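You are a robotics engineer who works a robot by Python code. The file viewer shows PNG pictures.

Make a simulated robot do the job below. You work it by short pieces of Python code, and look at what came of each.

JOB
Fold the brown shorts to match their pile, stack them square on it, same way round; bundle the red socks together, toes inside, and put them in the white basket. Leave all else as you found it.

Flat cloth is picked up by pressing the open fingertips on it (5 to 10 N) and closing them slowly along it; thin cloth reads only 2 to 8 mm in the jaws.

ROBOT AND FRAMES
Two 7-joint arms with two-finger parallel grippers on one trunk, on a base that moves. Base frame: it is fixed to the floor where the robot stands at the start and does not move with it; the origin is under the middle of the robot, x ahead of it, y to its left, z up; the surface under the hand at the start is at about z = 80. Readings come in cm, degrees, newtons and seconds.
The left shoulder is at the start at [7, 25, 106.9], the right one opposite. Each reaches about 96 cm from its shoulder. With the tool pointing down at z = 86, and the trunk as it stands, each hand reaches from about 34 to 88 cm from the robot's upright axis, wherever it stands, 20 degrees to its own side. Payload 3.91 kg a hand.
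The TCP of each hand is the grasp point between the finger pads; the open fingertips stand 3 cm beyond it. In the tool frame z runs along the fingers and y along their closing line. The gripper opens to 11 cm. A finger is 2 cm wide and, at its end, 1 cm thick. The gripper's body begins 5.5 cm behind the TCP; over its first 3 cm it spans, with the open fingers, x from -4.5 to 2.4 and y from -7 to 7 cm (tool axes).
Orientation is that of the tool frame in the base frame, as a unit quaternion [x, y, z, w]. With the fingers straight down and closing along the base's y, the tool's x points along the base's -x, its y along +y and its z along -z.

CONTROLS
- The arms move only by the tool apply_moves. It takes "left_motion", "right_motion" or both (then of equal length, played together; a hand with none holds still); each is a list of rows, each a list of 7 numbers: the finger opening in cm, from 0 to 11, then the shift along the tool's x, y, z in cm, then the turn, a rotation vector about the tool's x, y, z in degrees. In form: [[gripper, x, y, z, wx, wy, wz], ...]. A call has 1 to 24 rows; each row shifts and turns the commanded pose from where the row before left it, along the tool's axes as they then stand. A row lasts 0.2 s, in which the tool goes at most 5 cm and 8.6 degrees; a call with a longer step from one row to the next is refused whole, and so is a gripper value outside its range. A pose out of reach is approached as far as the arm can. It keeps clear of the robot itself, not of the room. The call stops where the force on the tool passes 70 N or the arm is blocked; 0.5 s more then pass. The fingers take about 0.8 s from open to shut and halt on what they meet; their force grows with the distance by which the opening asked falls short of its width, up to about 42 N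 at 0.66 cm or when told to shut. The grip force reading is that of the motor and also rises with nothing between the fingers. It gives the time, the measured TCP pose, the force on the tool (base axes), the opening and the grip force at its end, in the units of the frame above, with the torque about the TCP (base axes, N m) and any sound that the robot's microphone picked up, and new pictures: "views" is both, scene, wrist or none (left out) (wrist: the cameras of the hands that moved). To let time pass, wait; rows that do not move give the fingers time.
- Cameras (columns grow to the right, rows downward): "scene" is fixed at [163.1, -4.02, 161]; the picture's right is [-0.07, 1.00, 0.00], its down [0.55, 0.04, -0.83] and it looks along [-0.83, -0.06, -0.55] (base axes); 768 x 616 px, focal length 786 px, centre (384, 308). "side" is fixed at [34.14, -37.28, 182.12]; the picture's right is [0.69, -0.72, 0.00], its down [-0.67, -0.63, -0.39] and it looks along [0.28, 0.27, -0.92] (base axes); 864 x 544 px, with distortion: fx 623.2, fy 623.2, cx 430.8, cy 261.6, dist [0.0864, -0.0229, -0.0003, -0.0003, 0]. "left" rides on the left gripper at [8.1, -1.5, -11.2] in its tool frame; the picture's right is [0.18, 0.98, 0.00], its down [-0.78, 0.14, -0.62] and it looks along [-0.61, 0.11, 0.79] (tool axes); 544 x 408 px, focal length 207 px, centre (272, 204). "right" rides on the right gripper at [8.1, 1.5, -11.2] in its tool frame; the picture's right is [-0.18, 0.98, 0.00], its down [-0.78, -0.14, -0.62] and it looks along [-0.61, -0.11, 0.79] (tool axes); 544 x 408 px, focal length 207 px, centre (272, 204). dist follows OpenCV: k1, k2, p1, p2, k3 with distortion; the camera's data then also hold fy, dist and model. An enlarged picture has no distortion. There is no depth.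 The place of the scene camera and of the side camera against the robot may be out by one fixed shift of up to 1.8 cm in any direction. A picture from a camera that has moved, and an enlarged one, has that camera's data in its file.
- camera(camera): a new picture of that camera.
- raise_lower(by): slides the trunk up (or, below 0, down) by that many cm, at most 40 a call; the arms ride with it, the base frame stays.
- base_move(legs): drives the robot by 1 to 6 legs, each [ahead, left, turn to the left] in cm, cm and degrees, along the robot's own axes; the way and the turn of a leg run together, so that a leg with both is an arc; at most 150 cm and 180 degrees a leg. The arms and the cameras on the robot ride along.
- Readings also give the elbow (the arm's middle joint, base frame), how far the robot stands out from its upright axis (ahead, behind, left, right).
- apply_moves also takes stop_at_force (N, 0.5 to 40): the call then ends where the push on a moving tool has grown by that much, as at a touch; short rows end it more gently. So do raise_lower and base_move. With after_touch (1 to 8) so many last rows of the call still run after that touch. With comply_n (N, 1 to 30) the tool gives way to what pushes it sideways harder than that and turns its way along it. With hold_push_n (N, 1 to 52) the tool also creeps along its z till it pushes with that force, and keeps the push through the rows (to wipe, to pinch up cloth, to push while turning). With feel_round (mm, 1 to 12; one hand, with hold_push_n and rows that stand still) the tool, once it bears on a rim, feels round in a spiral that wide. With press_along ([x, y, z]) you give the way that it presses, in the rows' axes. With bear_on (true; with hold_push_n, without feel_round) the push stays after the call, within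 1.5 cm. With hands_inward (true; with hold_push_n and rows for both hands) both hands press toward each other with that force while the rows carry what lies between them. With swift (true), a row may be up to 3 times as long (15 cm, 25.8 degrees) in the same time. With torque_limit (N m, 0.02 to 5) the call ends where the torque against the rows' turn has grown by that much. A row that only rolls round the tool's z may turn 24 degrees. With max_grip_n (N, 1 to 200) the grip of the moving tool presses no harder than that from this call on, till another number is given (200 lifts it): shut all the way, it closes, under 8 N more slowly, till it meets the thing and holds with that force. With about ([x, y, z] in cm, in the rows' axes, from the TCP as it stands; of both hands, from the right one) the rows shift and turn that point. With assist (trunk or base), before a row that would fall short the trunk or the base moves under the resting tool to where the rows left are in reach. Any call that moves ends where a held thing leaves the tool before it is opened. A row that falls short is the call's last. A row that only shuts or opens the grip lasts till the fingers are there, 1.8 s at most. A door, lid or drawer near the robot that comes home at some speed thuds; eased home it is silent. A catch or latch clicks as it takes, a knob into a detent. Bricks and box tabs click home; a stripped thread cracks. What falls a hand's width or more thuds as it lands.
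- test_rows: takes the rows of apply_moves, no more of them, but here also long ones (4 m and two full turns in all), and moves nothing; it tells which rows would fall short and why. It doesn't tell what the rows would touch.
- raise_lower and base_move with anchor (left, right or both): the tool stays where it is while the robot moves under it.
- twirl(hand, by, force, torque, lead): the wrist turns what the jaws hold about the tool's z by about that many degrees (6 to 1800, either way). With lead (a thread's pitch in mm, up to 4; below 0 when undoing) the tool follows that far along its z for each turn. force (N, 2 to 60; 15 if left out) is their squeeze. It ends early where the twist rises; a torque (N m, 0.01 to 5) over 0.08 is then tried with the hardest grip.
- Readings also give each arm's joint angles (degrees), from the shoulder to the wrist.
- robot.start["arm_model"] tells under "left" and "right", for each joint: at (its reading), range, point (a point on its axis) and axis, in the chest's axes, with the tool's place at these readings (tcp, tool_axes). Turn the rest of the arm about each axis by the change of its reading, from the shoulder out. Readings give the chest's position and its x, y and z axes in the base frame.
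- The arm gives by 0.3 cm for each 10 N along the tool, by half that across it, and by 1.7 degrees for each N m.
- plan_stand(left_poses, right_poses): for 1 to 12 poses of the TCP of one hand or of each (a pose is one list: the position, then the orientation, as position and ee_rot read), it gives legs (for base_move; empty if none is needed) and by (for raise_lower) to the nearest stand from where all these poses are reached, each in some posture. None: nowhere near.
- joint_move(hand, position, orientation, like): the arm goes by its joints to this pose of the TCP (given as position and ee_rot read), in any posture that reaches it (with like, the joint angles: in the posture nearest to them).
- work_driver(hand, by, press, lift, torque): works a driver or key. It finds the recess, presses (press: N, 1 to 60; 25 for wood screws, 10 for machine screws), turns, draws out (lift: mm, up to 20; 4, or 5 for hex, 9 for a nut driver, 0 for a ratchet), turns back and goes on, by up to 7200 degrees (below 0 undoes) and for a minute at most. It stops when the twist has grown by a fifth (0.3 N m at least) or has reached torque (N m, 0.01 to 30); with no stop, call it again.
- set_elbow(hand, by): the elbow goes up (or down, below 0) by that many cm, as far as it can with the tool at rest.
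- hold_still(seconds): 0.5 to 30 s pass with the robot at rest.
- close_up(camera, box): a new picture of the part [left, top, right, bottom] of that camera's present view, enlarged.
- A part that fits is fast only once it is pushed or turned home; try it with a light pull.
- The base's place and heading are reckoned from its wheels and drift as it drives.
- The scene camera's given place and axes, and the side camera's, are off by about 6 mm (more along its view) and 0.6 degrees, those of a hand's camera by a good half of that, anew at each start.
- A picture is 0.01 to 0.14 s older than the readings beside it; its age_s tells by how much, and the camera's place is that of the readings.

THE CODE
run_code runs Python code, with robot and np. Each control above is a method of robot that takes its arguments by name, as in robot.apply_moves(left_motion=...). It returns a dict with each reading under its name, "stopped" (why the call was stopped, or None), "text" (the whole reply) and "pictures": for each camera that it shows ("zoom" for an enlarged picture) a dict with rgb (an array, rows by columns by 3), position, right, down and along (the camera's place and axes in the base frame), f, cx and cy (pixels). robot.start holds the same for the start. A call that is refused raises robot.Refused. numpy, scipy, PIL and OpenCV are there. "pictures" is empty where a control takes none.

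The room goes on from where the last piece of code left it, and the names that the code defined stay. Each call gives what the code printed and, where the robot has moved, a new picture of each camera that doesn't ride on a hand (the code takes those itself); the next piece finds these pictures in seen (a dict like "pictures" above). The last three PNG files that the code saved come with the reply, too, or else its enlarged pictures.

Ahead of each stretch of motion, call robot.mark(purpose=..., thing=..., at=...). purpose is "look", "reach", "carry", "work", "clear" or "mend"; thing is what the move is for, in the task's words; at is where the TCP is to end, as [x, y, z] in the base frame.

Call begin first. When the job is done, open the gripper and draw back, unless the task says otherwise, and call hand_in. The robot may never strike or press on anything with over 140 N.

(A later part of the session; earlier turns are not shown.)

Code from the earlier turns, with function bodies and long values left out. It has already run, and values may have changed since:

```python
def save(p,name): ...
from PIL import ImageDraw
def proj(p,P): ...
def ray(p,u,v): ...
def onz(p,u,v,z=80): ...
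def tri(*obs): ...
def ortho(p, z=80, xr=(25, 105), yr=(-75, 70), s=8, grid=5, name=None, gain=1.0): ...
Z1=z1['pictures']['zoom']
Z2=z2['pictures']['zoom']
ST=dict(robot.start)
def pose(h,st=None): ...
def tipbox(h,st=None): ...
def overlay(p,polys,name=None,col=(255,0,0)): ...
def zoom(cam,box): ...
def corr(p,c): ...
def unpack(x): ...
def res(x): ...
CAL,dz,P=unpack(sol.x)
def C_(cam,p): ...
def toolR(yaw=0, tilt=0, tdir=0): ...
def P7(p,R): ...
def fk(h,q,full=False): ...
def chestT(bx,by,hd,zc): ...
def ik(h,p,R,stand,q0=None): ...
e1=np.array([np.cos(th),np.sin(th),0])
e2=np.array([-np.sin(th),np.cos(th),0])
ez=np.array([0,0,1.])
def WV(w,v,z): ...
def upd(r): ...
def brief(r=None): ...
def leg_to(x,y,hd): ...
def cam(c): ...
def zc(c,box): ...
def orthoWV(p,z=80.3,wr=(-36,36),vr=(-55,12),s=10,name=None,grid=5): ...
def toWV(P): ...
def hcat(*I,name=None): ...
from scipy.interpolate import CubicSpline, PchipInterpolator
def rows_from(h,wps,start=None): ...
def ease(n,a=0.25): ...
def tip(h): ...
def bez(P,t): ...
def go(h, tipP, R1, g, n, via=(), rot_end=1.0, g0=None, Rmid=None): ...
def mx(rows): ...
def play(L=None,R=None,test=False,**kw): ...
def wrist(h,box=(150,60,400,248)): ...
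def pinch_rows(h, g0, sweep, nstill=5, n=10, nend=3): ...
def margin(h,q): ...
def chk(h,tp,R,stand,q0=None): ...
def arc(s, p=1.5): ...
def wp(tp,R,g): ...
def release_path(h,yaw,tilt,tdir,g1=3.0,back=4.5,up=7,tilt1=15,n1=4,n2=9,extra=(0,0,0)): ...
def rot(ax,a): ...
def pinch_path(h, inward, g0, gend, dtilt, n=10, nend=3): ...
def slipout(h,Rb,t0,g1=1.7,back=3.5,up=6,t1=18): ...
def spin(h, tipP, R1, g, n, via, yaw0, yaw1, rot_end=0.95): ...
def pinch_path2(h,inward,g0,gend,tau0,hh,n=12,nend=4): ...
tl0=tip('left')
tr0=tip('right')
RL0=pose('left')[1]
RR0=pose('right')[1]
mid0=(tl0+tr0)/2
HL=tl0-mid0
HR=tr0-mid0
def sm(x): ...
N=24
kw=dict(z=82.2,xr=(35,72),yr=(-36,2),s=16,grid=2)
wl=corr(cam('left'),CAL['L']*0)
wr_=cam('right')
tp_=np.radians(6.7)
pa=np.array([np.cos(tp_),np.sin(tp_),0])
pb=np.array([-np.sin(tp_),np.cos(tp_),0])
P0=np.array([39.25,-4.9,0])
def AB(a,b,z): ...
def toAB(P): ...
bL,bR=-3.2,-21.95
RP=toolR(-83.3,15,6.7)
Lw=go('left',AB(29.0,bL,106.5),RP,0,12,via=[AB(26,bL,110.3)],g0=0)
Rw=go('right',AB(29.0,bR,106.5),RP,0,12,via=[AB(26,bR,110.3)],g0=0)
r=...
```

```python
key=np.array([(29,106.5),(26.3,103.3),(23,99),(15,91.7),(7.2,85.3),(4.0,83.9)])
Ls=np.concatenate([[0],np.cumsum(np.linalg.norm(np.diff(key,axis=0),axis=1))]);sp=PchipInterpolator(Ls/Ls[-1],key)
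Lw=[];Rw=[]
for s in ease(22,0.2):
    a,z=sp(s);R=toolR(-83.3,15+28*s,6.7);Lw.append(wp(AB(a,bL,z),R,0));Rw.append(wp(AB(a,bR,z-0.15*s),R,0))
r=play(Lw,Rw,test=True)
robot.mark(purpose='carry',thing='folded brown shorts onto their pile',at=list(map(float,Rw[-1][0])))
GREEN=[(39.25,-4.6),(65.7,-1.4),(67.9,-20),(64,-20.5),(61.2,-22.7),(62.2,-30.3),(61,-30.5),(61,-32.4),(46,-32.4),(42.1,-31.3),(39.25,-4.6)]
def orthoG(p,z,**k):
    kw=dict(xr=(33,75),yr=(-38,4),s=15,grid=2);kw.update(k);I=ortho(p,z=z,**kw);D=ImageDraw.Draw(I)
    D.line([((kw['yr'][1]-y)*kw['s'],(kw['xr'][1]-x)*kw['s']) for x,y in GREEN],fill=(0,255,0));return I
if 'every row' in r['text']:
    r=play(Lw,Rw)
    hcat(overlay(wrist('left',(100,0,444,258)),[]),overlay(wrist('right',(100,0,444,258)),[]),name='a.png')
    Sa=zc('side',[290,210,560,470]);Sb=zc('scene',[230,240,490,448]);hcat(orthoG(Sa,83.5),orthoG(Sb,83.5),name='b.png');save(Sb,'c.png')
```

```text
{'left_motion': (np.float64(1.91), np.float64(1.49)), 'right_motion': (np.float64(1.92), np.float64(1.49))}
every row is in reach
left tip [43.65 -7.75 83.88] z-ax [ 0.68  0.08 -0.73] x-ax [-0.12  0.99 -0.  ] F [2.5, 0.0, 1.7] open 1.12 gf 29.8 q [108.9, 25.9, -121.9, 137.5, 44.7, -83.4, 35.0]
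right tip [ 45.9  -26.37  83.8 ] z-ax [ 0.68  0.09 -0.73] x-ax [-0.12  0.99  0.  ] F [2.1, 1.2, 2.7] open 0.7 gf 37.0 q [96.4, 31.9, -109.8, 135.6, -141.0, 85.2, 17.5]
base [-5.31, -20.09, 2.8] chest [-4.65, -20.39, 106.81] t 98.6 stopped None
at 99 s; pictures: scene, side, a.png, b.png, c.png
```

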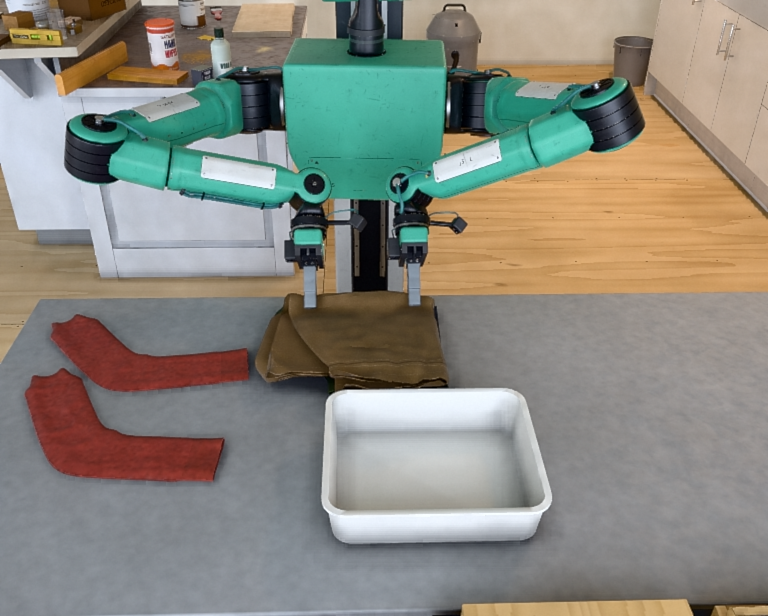

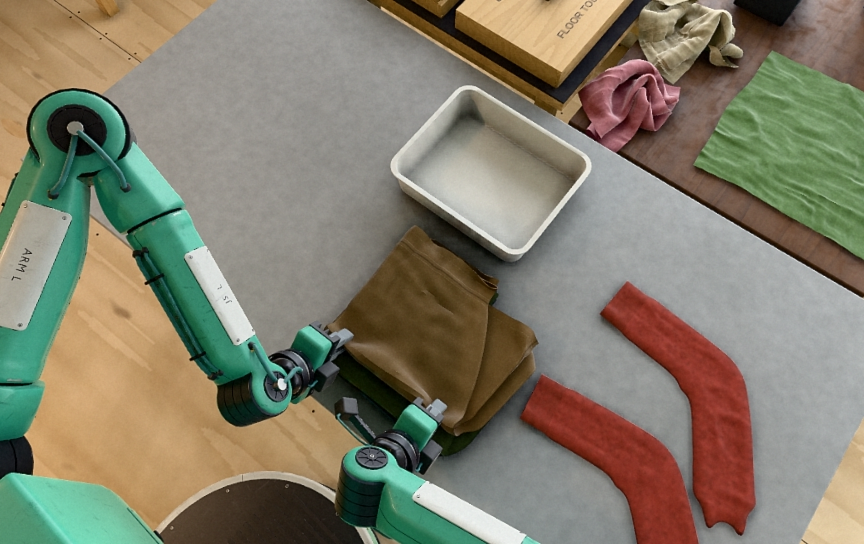

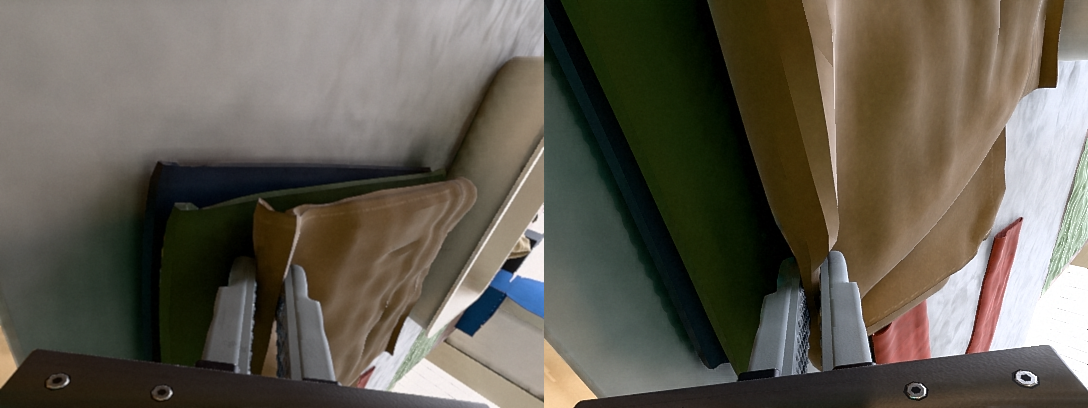

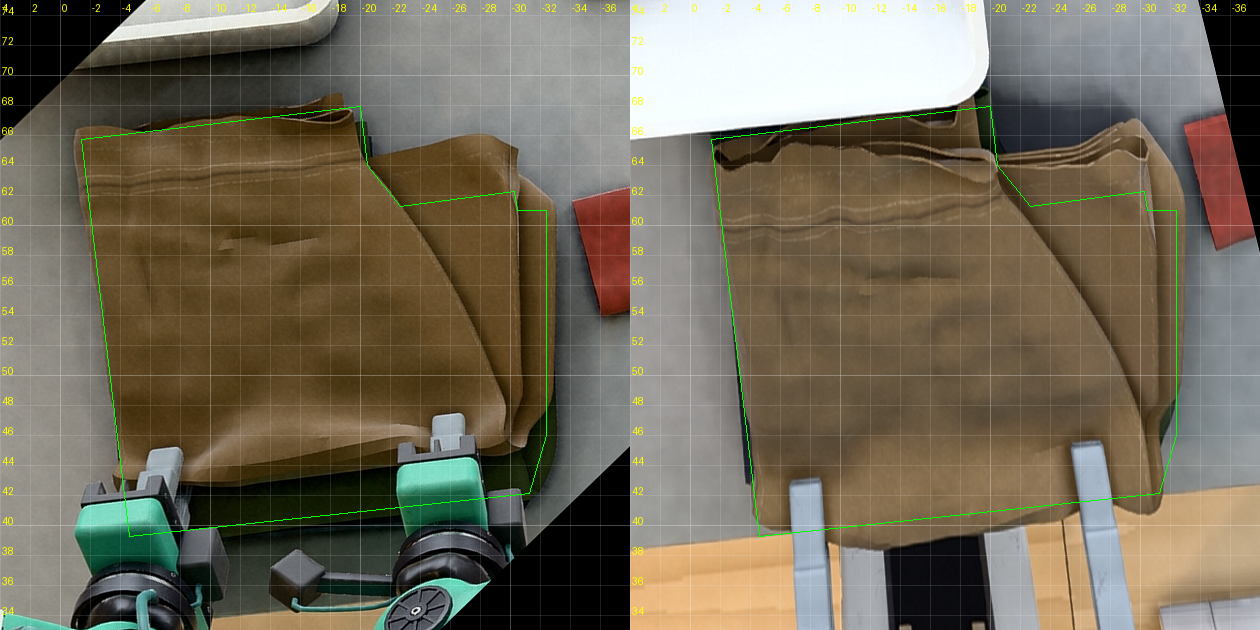

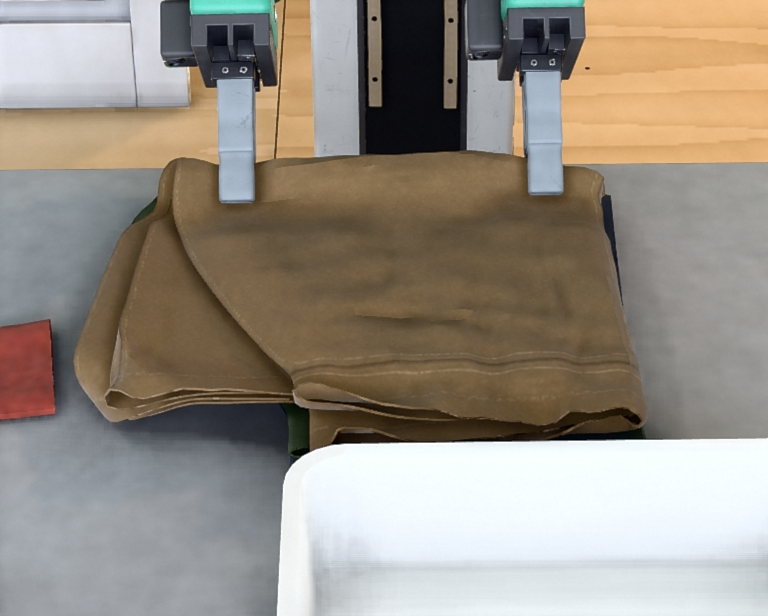

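```python
def slip2(h):
    p=tip(h);g0=ST[h+'_opening'];t0=43;g1=2.2;nup=np.cos(np.radians(t0))*pa+np.sin(np.radians(t0))*ez;W=[]
    for s in (0.3,0.7,1):W.append(wp(p-pa*1.2*s+ez*0.35*min(1,2*s),toolR(-83.3,t0,6.7),0))
    p=p-pa*1.2+ez*0.35
    for s in (0.5,1,1,1):W.append(wp(p+nup*(g1-g0)/2*s*0.9,toolR(-83.3,t0,6.7),g1))
    q=p+nup*(g1-g0)/2*0.9
    for s in ease(12):
        W.append(wp(bez([q,q-pa*4-ez*0.4,q-pa*6.5-ez*0.4,q-pa*5.5+ez*6],s),toolR(-83.3,t0+(12-t0)*s,6.7),g1+0.8*max(0,2*s-1)))
    return W
Lw=slip2('left');Rw=slip2('right')
r=play(Lw,Rw,test=True)
robot.mark(purpose='clear',thing='brown shorts on their pile',at=list(map(float,Rw[-1][0])))
if 'every row' in r['text']:
    r=play(Lw,Rw)
    wl=wrist('left',(100,0,444,258));wr_=wrist('right',(100,0,444,258));hcat(overlay(wl,[]),overlay(wr_,[]),name='a.png')
    Sa=zc('side',[290,210,560,470]);Sb=zc('scene',[230,240,490,448]);hcat(orthoG(Sa,84),orthoG(Sb,84),name='b.png');save(Sb,'c.png')
```

```text
{'left_motion': (np.float64(1.4), np.float64(3.15)), 'right_motion': (np.float64(1.4), np.float64(3.15))}
every row is in reach
left tip [37.31 -8.38 90.47] z-ax [ 0.21  0.03 -0.98] x-ax [-0.11  0.99  0.  ] F [0.0, 0.2, 0.2] open 3.12 gf 0.1 q [116.8, 33.5, -107.3, 132.2, 93.3, -76.2, 10.2]
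right tip [ 39.76 -26.92  90.53] z-ax [ 0.2   0.02 -0.98] x-ax [-0.11  0.99 -0.  ] F [0.3, -0.2, 0.0] open 3.09 gf 0.0 q [104.7, 34.1, -95.2, 129.2, -90.8, 85.1, 1.2]
base [-5.31, -20.09, 2.8] chest [-4.69, -20.4, 106.72] t 104.0 stopped None
at 104 s; pictures: scene, side, a.png, b.png, c.png
```

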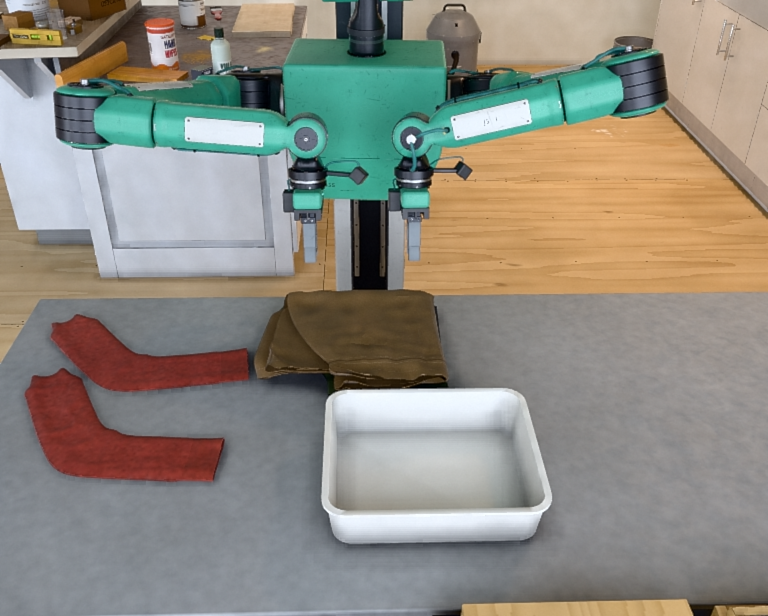

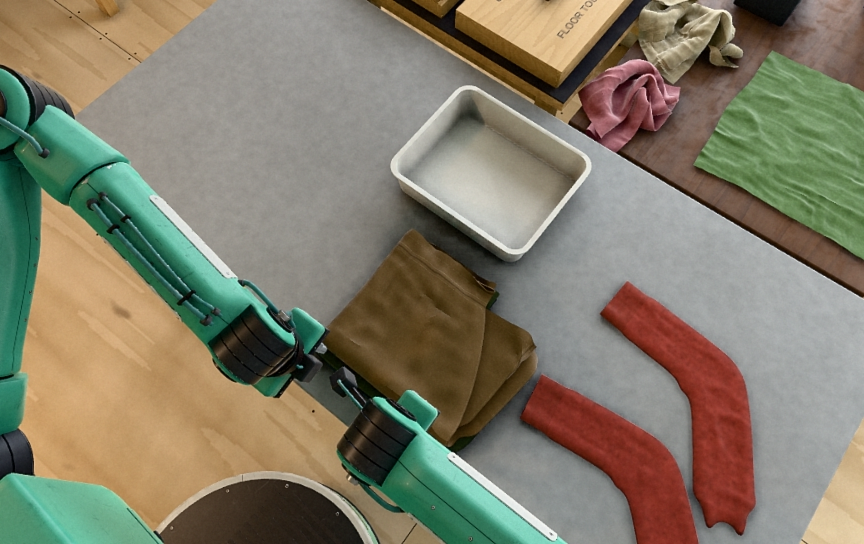

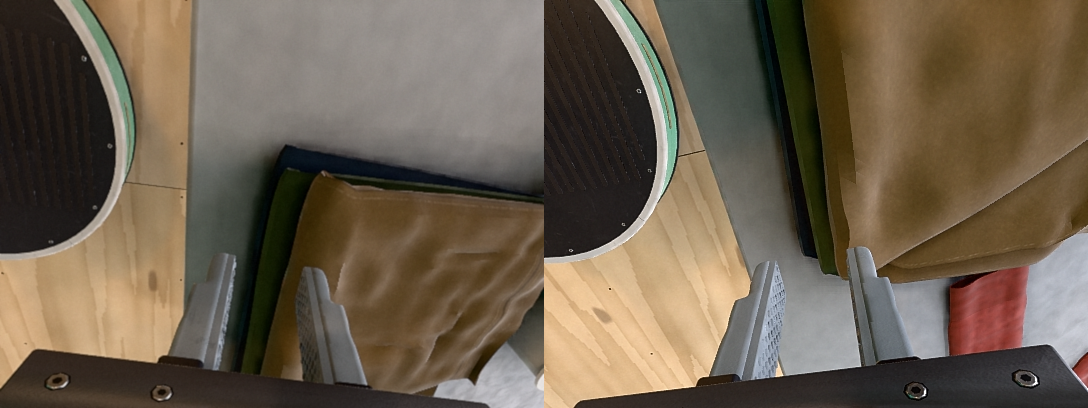

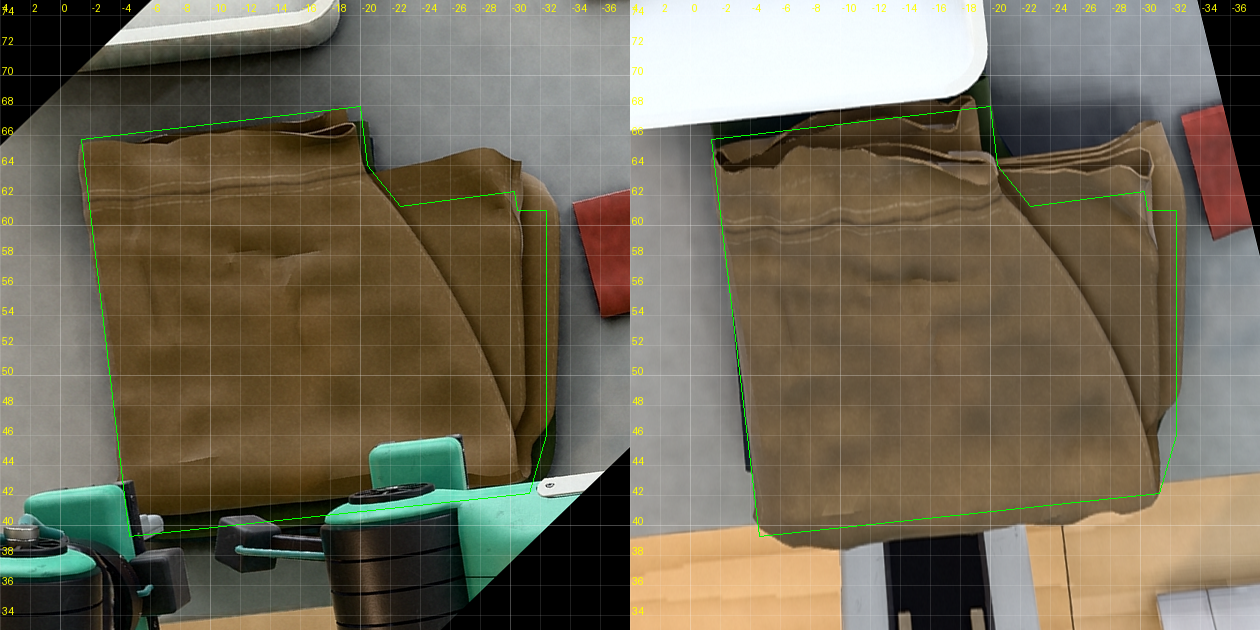

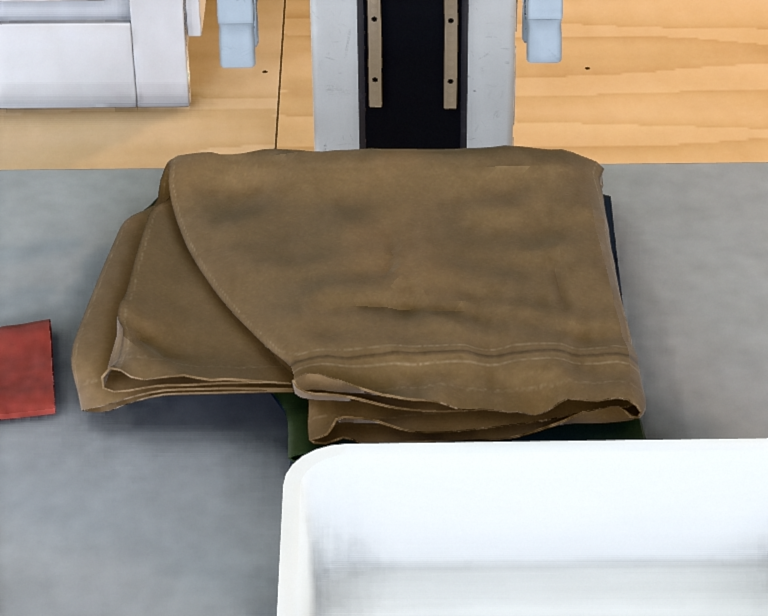

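```python
Sa=zc('side',[500,260,800,544]);Sb=zc('scene',[10,290,280,506])
kw=dict(z=80.4,xr=(42,92),yr=(-76,-28),s=14,grid=2)
hcat(ortho(Sa,**kw),ortho(Sb,**kw),name='a.png')
SOCK0=Sb
for x,y in ((70,-45),(78,-52),(78,-60),(85,-60),(85,-68)):
    r=robot.plan_stand(left_poses=[P7([x,y+25,100],toolR(0))],right_poses=[P7([x,y-25,100],toolR(0))]);print(x,y,r['text'].replace('\n',' '))
```

```text
70 -45 legs: [[15.0, 0.0, 0.0]] by: 0.0
78 -52 legs: [[22.5, -7.5, 0.0]] by: 0.0
78 -60 legs: [[22.5, -15.0, 0.0]] by: 0.0
85 -60 legs: [[30.0, -15.0, 0.0]] by: 0.0
85 -68 legs: [[30.0, -22.5, 0.0]] by: 0.0
at 104 s; pictures: scene, side, a.png
```

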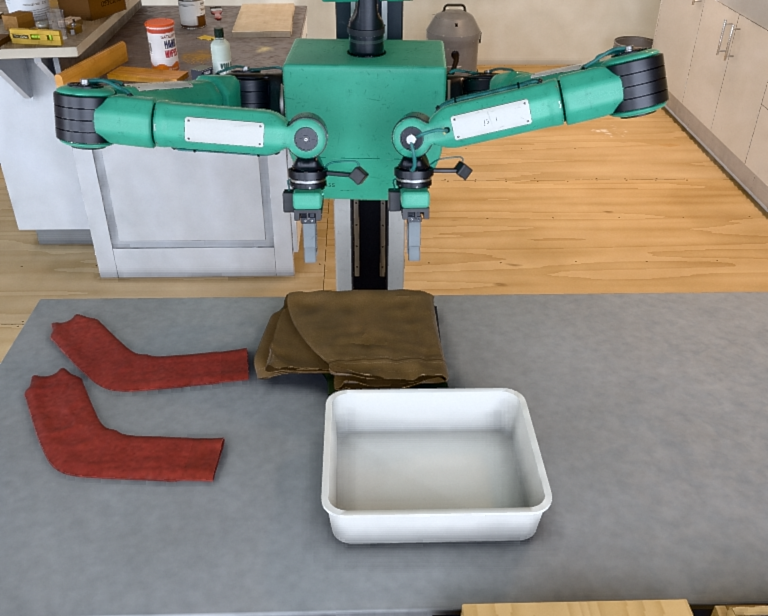

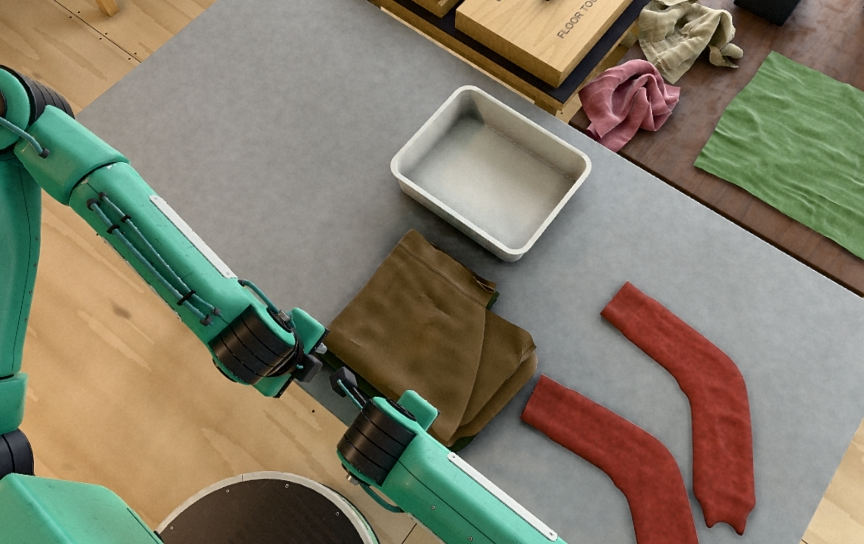

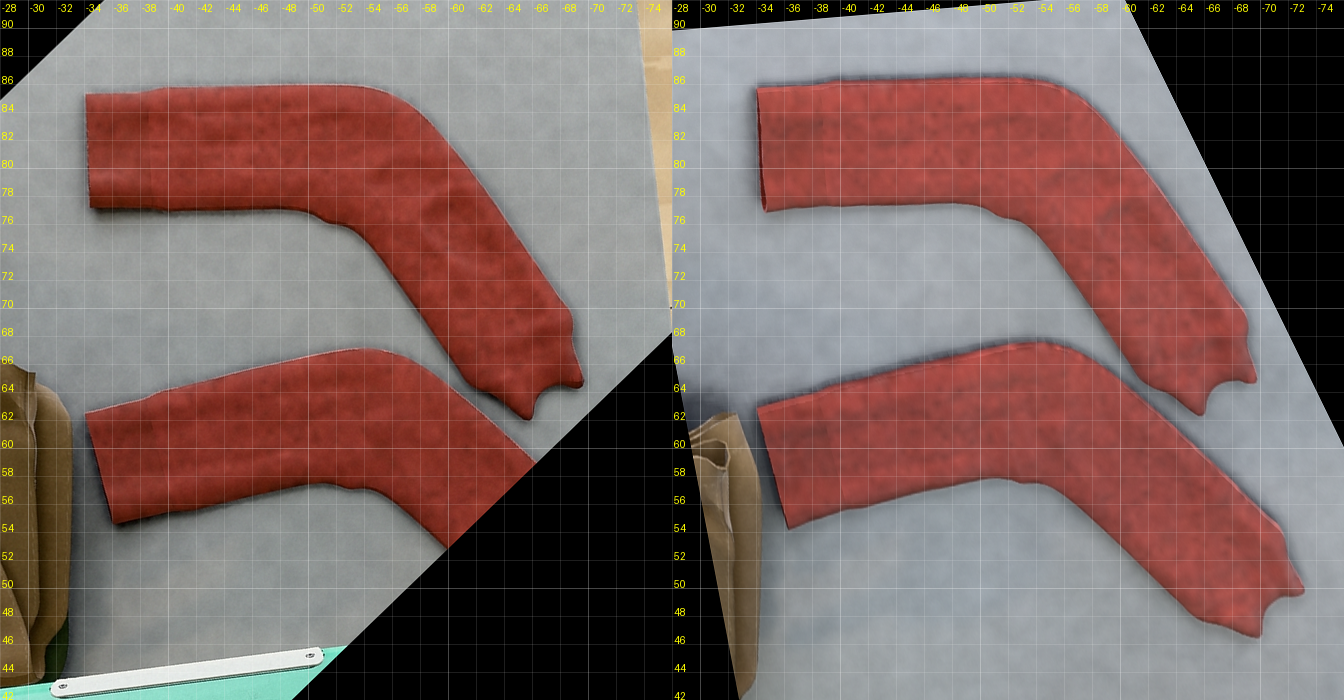

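```python
def dv(a): return np.array([np.cos(np.radians(a)),np.sin(np.radians(a)),0])
# near sock: inner edge points, and directions from the inner edge into the sock
nC,nT=13.5,-42.0
eC=np.array([55.25,-38.7,0]);eT=np.array([49.6,-63.8,0])
robot.mark(purpose='reach',thing='near red sock',at=list(map(float,eT+[0,0,87])))
r=upd(robot.base_move(legs=[leg_to(11,-38,0)]));brief()
RC=toolR(nC-90,3,nC);RT=toolR(nT-90,3,nT)
hl=eC+dv(nC)*1.1+ez*83.5;hr=eT+dv(nT)*1.1+ez*83.5
Lw=go('left',hl,RC,3.8,12,via=[hl+[0,-1,8]]);Rw=go('right',hr,RT,3.8,12,via=[hr+[0,0,7]])
r=play(Lw,Rw,test=True);print(np.array([w[0]+3*w[1][:,2] for w in Lw]))
```

```text
left tip [ 53.99 -28.64  90.54] z-ax [ 0.21  0.02 -0.98] x-ax [-0.06  1.    0.  ] F [0.1, 0.1, 0.2] open 3.12 gf 0.1 q [116.9, 33.5, -107.2, 132.3, 93.3, -76.2, 10.3]
right tip [ 55.51 -47.34  90.6 ] z-ax [ 0.21  0.01 -0.98] x-ax [-0.07  1.   -0.01] F [0.3, -0.1, 0.2] open 3.09 gf 0.1 q [104.7, 34.1, -95.2, 129.4, -90.9, 85.1, 1.2]
base [10.88, -38.54, -0.4] chest [11.51, -38.51, 106.72] t 105.8 stopped None
{'left_motion': (np.float64(1.51), np.float64(1.36)), 'right_motion': (np.float64(2.12), np.float64(4.74))}
every row is in reach
[[ 54.09 -29.1   90.57]
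 [ 54.29 -30.05  90.63]
 [ 54.6  -31.45  90.63]
 [ 54.92 -32.91  90.52]
 [ 55.24 -34.34  90.24]
 [ 55.55 -35.71  89.72]
 [ 55.84 -36.93  88.91]
 [ 56.07 -37.85  87.75]
 [ 56.23 -38.37  86.36]
 [ 56.3  -38.53  84.95]
 [ 56.32 -38.49  83.97]
 [ 56.32 -38.44  83.5 ]]
at 106 s; pictures: scene, side
```

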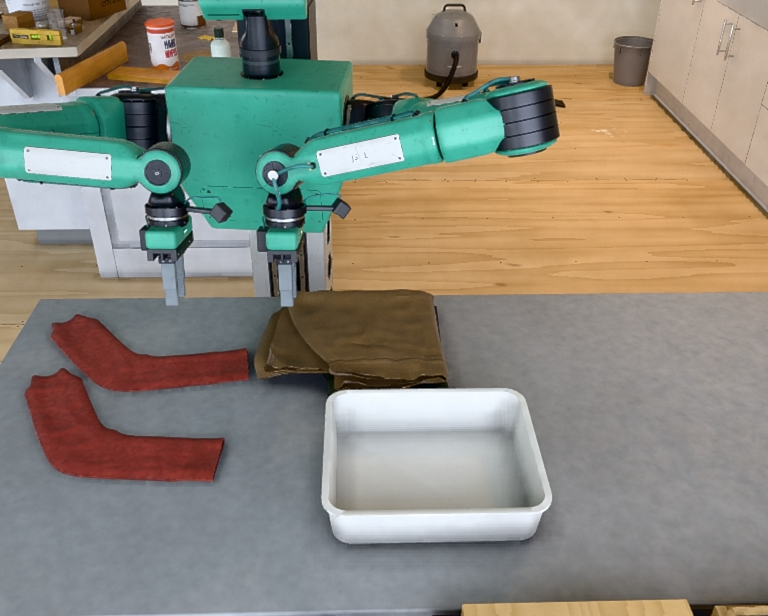

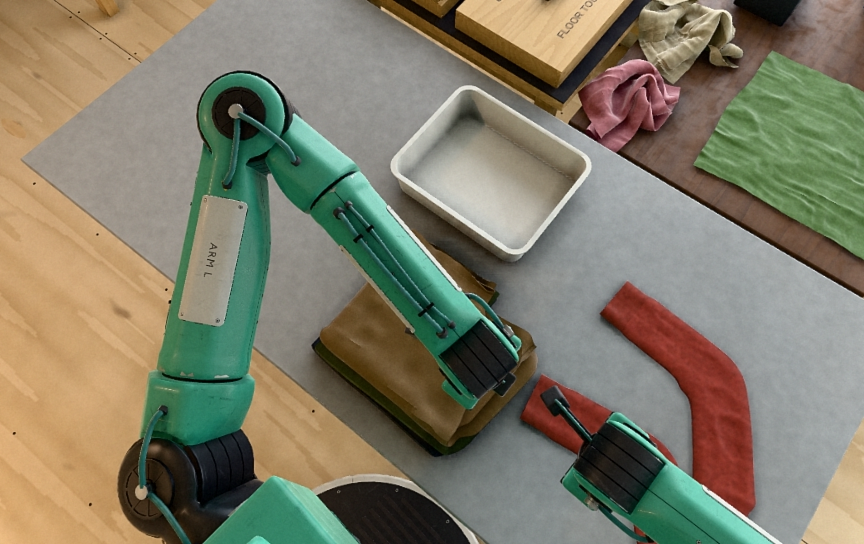

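```python
r=play(Lw,Rw)
wl=wrist('left',(100,20,444,278));wr_=wrist('right',(100,20,444,278))
hcat(overlay(wl,tipbox('left')),overlay(wr_,tipbox('right')),name='a.png')
hcat(ortho(wl,z=80.4,xr=(48,68),yr=(-44,-28),s=28,grid=1),ortho(wr_,z=80.4,xr=(42,62),yr=(-74,-54),s=28,grid=1),name='b.png')
Sa=zc('side',[290,210,560,470]);hcat(orthoG(Sa,82.2),orthoG(C_('side',Z2),82.2),name='c.png')
```

```text
left tip [ 56.42 -38.51  83.47] z-ax [ 0.05  0.01 -1.  ] x-ax [-0.23  0.97  0.  ] F [-0.1, 0.1, 0.2] open 3.72 gf 0.1 q [106.4, 17.7, -108.5, 115.7, 95.9, -72.4, 18.5]
right tip [ 50.51 -64.59  83.49] z-ax [ 0.04 -0.03 -1.  ] x-ax [ 0.67  0.74 -0.  ] F [0.4, -0.5, 0.1] open 3.69 gf 0.1 q [99.6, 63.4, -103.0, 138.4, -93.3, 85.2, 26.6]
base [10.9, -38.56, -0.4] chest [11.59, -38.75, 106.71] t 109.4 stopped None
at 109 s; pictures: scene, side, a.png, b.png, c.png
```

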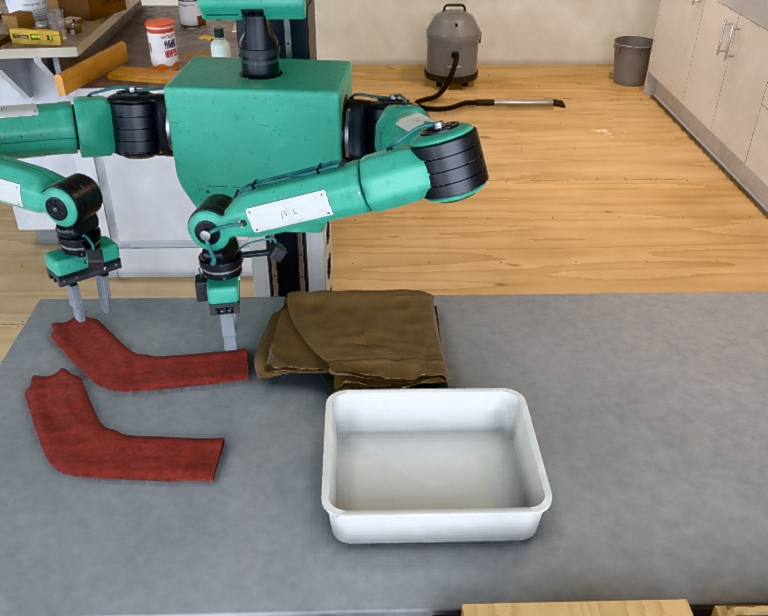

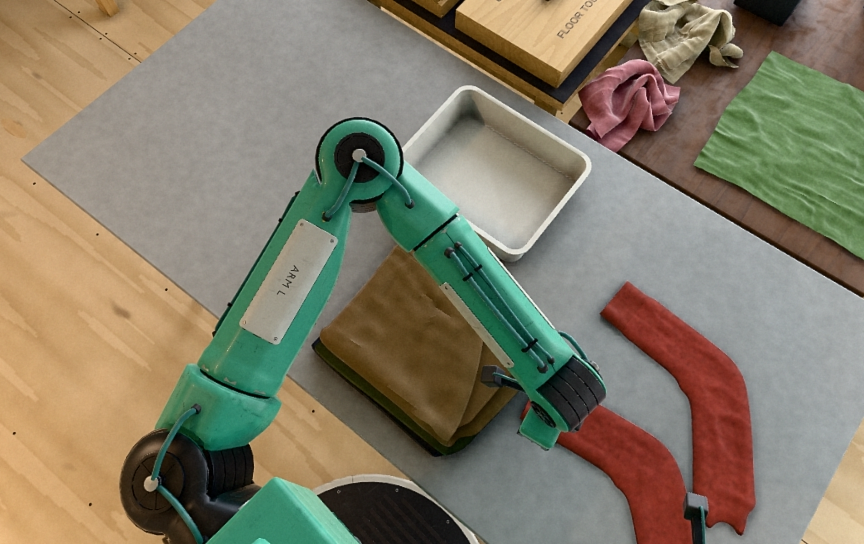

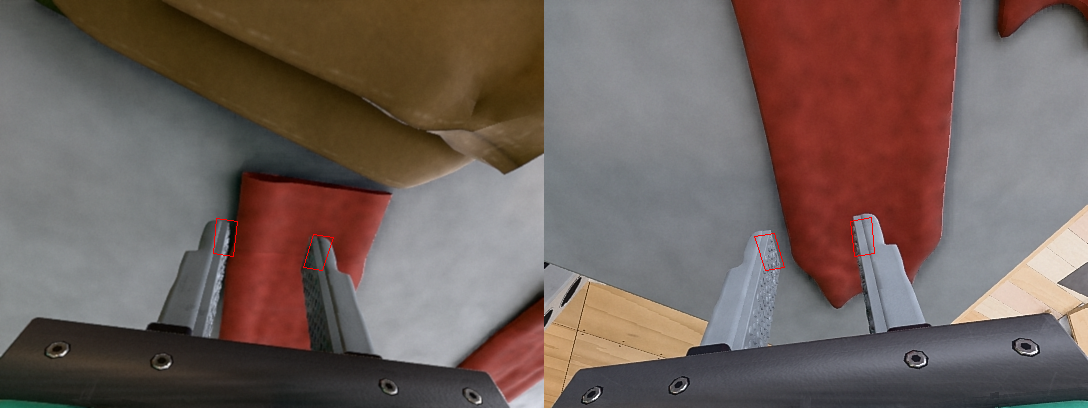

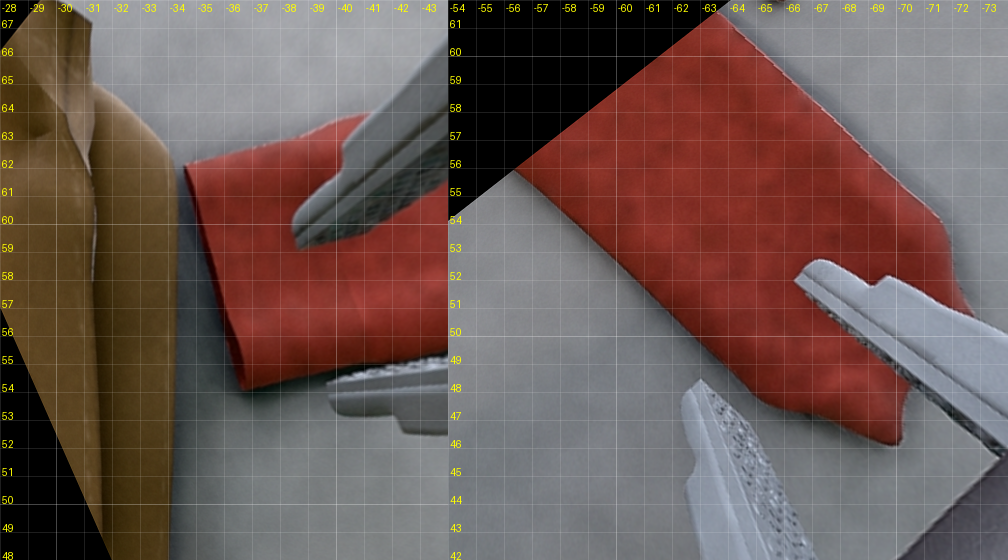

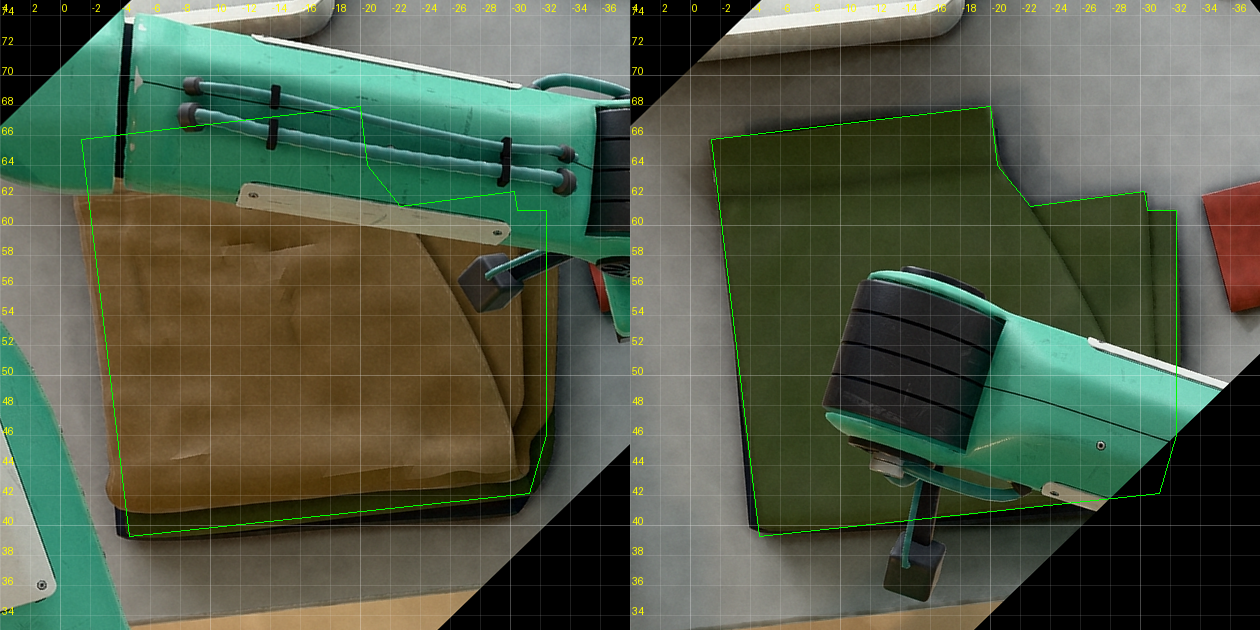

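```python
eC=np.array([54.75,-39.1,0]);eT=np.array([49.3,-63.5,0])
robot.mark(purpose='reach',thing='near red sock',at=list(map(float,eT+dv(nT)*2.7+ez*83)))
r=play(go('left',eC+dv(nC)*1.25+ez*80.8,RC,3.8,4),go('right',eT+dv(nT)*1.25+ez*80.6,RT,3.8,4))
def still_wp(h,g,n): p,R=pose(h);return [(p,R,g)]*n
Lw=still_wp('left',3.8,5)+pinch_path2('left',dv(nC),3.8,0.5,3,0.25,n=10);Rw=still_wp('right',3.8,5)+pinch_path2('right',dv(nT),3.8,0.5,3,0.25,n=10)
r=play(Lw,Rw,hold_push_n=7)
wl=wrist('left',(150,90,400,278));wr_=wrist('right',(150,90,400,278))
hcat(overlay(wl,[]),overlay(wr_,[]),name='a.png');save(zoom('scene',[10,260,280,476]),'b.png')
```

```text
left tip [ 56.01 -38.85  80.81] z-ax [ 0.05  0.01 -1.  ] x-ax [-0.23  0.97  0.  ] F [0.1, 0.0, 0.1] open 3.72 gf 0.1 q [104.8, 16.3, -110.9, 115.7, 93.3, -70.2, 20.2]
right tip [ 50.28 -64.33  80.53] z-ax [ 0.04 -0.03 -1.  ] x-ax [ 0.67  0.74 -0.  ] F [0.5, -0.2, 0.1] open 3.69 gf 0.0 q [95.9, 62.7, -104.8, 138.4, -98.1, 83.0, 27.9]
base [10.9, -38.56, -0.4] chest [11.57, -38.77, 106.65] t 110.6 stopped None
left tip [ 57.5  -38.47  80.21] z-ax [ 0.16  0.04 -0.99] x-ax [-0.23  0.97  0.  ] F [-1.1, 1.2, 7.9] open 0.23 gf 31.9 q [105.6, 15.0, -112.9, 116.6, 86.3, -70.6, 24.5]
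right tip [ 51.47 -65.44  80.17] z-ax [ 0.13 -0.11 -0.99] x-ax [0.67 0.74 0.  ] F [-0.9, 1.2, 5.5] open 0.23 gf 26.9 q [95.4, 62.0, -105.8, 139.2, -105.3, 85.4, 30.5]
base [10.9, -38.56, -0.4] chest [11.48, -38.73, 106.65] t 114.5 stopped None
at 115 s; pictures: scene, side, a.png, b.png
```

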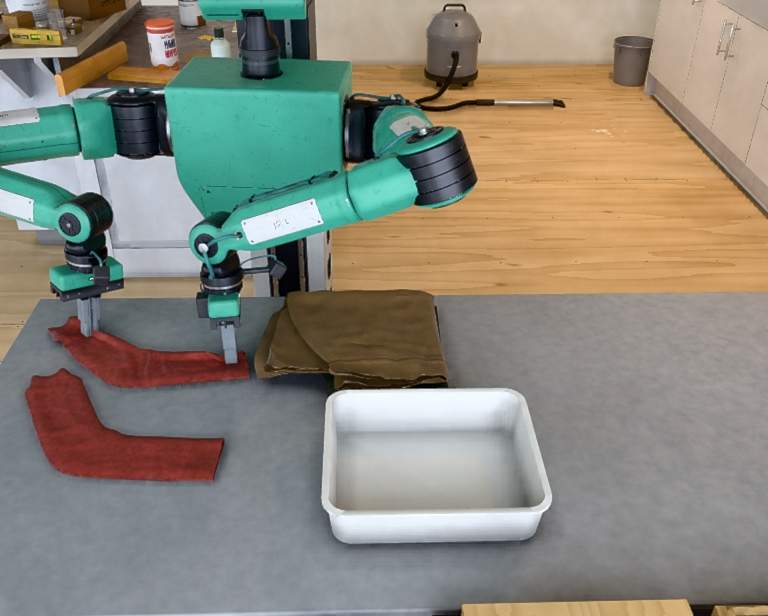

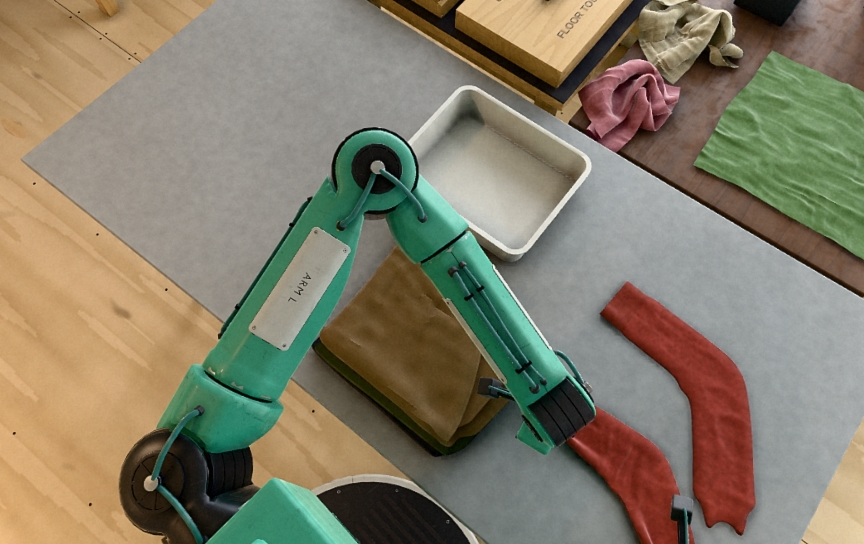

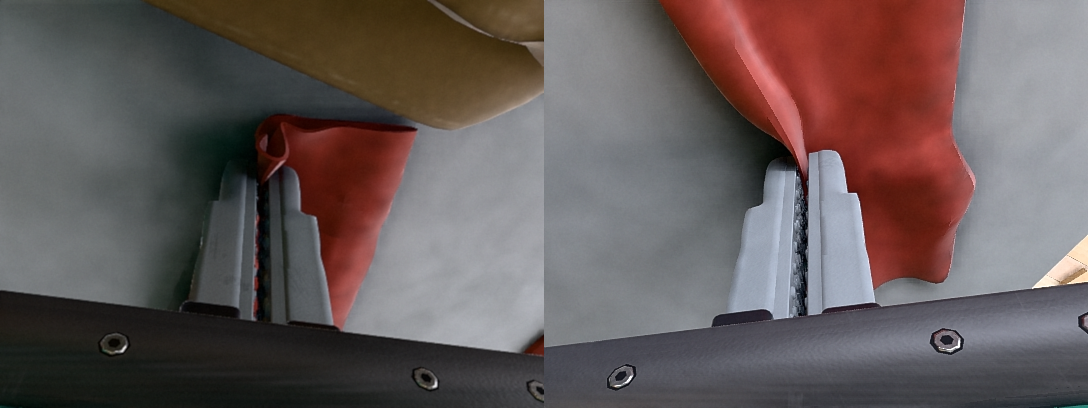

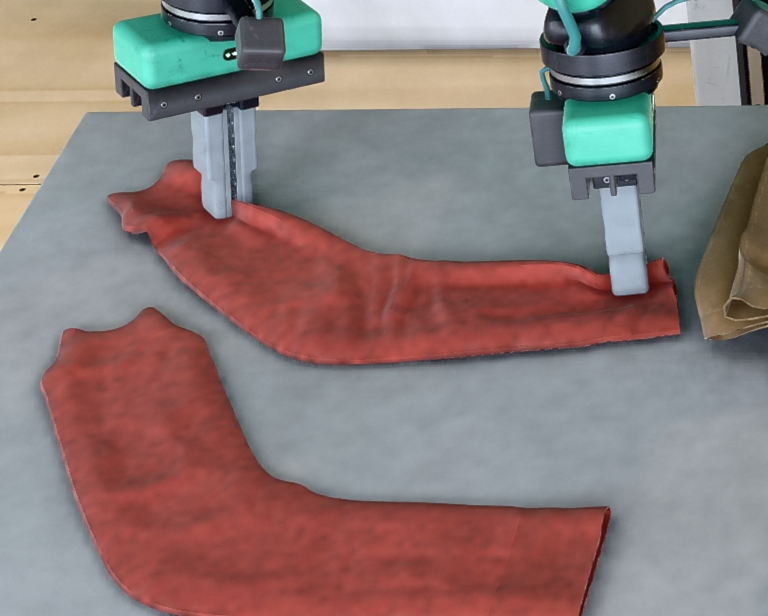

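```python
cN=np.array([58.6,-35.15,0]);cF=np.array([81.3,-34.25,0]);Rz=rot(ez,-12.2)
tl0=tip('left');tr0=tip('right')
fl=cF+Rz@(tl0-cN);fr=cF+Rz@(tr0-cN);fl[2]=fr[2]=0;print(fl,fr)
nn=dv(-28);mC,mT=nC-12.2,nT-12.2
RC1=toolR(mC-90,22,mC);RT1=toolR(mT-90,15,mT)
off=nn*13.5+ez*96.5
Lw=go('left',fl+off,RC1,0,20,via=[tl0+ez*16+nn*2,tl0+ez*21+nn*12,fl+off-nn*8+ez*2],g0=0)
Rw=go('right',fr+off,RT1,0,20,via=[tr0+ez*16+nn*2,tr0+ez*21+nn*10,fr+off-nn*8+ez*2],g0=0)
print(np.round([np.linalg.norm((a[0]+3*a[1][:,2])-(b[0]+3*b[1][:,2])) for a,b in zip(Lw,Rw)],1))
print(np.array([w[0]+3*w[1][:,2] for w in Rw]))
r=play(Lw,Rw,test=True)
```

```text
[ 79.53 -37.26   0.  ] [ 67.93 -62.35   0.  ]
[27.6 27.6 27.6 27.6 27.6 27.5 27.5 27.6 27.6 27.6 27.6 27.6 27.5 27.5
 27.5 27.5 27.6 27.6 27.6 27.6]
[[ 51.54 -65.48  80.78]
 [ 51.68 -65.56  81.86]
 [ 51.94 -65.69  83.42]
 [ 52.37 -65.89  85.44]
 [ 53.04 -66.17  87.76]
 [ 53.93 -66.48  90.01]
 [ 55.09 -66.8   92.13]
 [ 56.57 -67.09  94.05]
 [ 58.37 -67.33  95.67]
 [ 60.46 -67.47  96.92]
 [ 62.74 -67.51  97.77]
 [ 65.13 -67.48  98.26]
 [ 67.56 -67.39  98.44]
 [ 70.   -67.31  98.37]
 [ 72.43 -67.29  98.12]
 [ 74.82 -67.4   97.72]
 [ 76.83 -67.67  97.29]
 [ 78.32 -68.05  96.92]
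 [ 79.32 -68.43  96.65]
 [ 79.85 -68.69  96.5 ]]
{'left_motion': (np.float64(2.71), np.float64(1.06)), 'right_motion': (np.float64(2.44), np.float64(0.81))}
every row is in reach
at 115 s; pictures: scene, side
```

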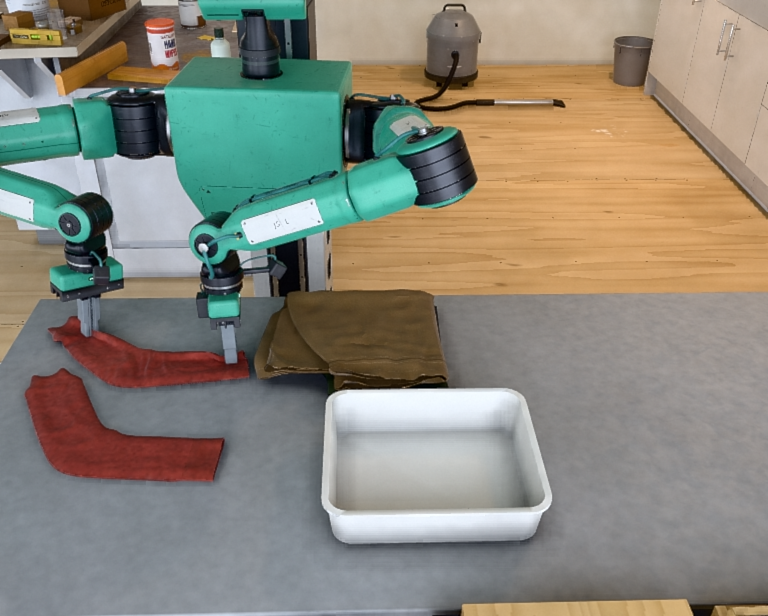

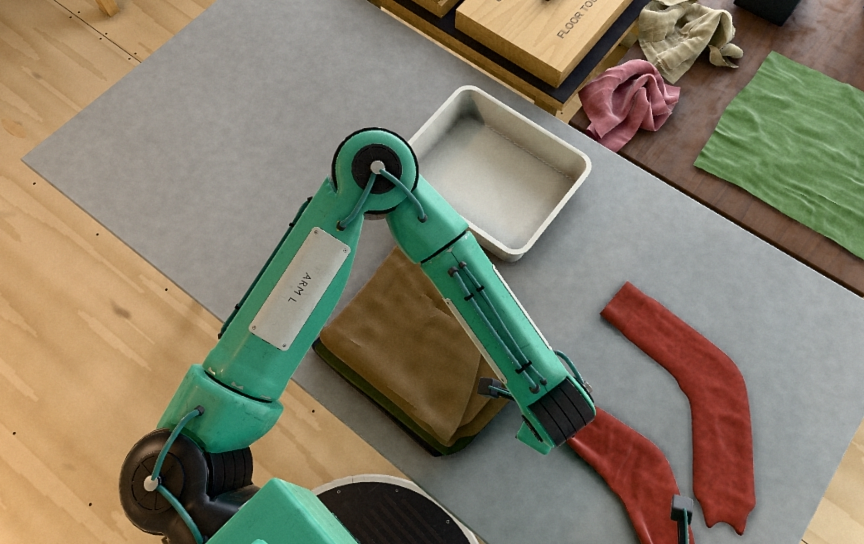

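```python
robot.mark(purpose='carry',thing='near red sock onto the far red sock',at=list(map(float,Rw[-1][0])))
r=play(Lw,Rw)
wl=wrist('left',(100,0,444,258));wr_=wrist('right',(100,0,444,258))
hcat(overlay(wl,[]),overlay(wr_,[]),name='a.png');Sb=zc('scene',[0,290,280,514]);save(Sb,'b.png');Sa=zc('side',[570,250,864,544]);save(Sa,'c.png')
```

```text
left tip [ 91.61 -43.47  96.4 ] z-ax [ 0.38  0.   -0.93] x-ax [-0.02  1.   -0.01] F [0.0, -0.3, 0.5] open 0.23 gf 31.8 q [105.6, -1.5, -104.6, 49.2, 94.1, -74.7, -37.6]
right tip [ 79.92 -68.61  96.25] z-ax [ 0.15 -0.21 -0.97] x-ax [0.81 0.59 0.  ] F [0.4, -0.9, -0.3] open 0.23 gf 26.8 q [105.7, 41.0, -97.2, 86.4, -93.5, 95.8, 7.5]
base [10.9, -38.56, -0.4] chest [11.75, -38.79, 106.68] t 119.9 stopped None
at 121 s; pictures: scene, side, a.png, b.png, c.png
```

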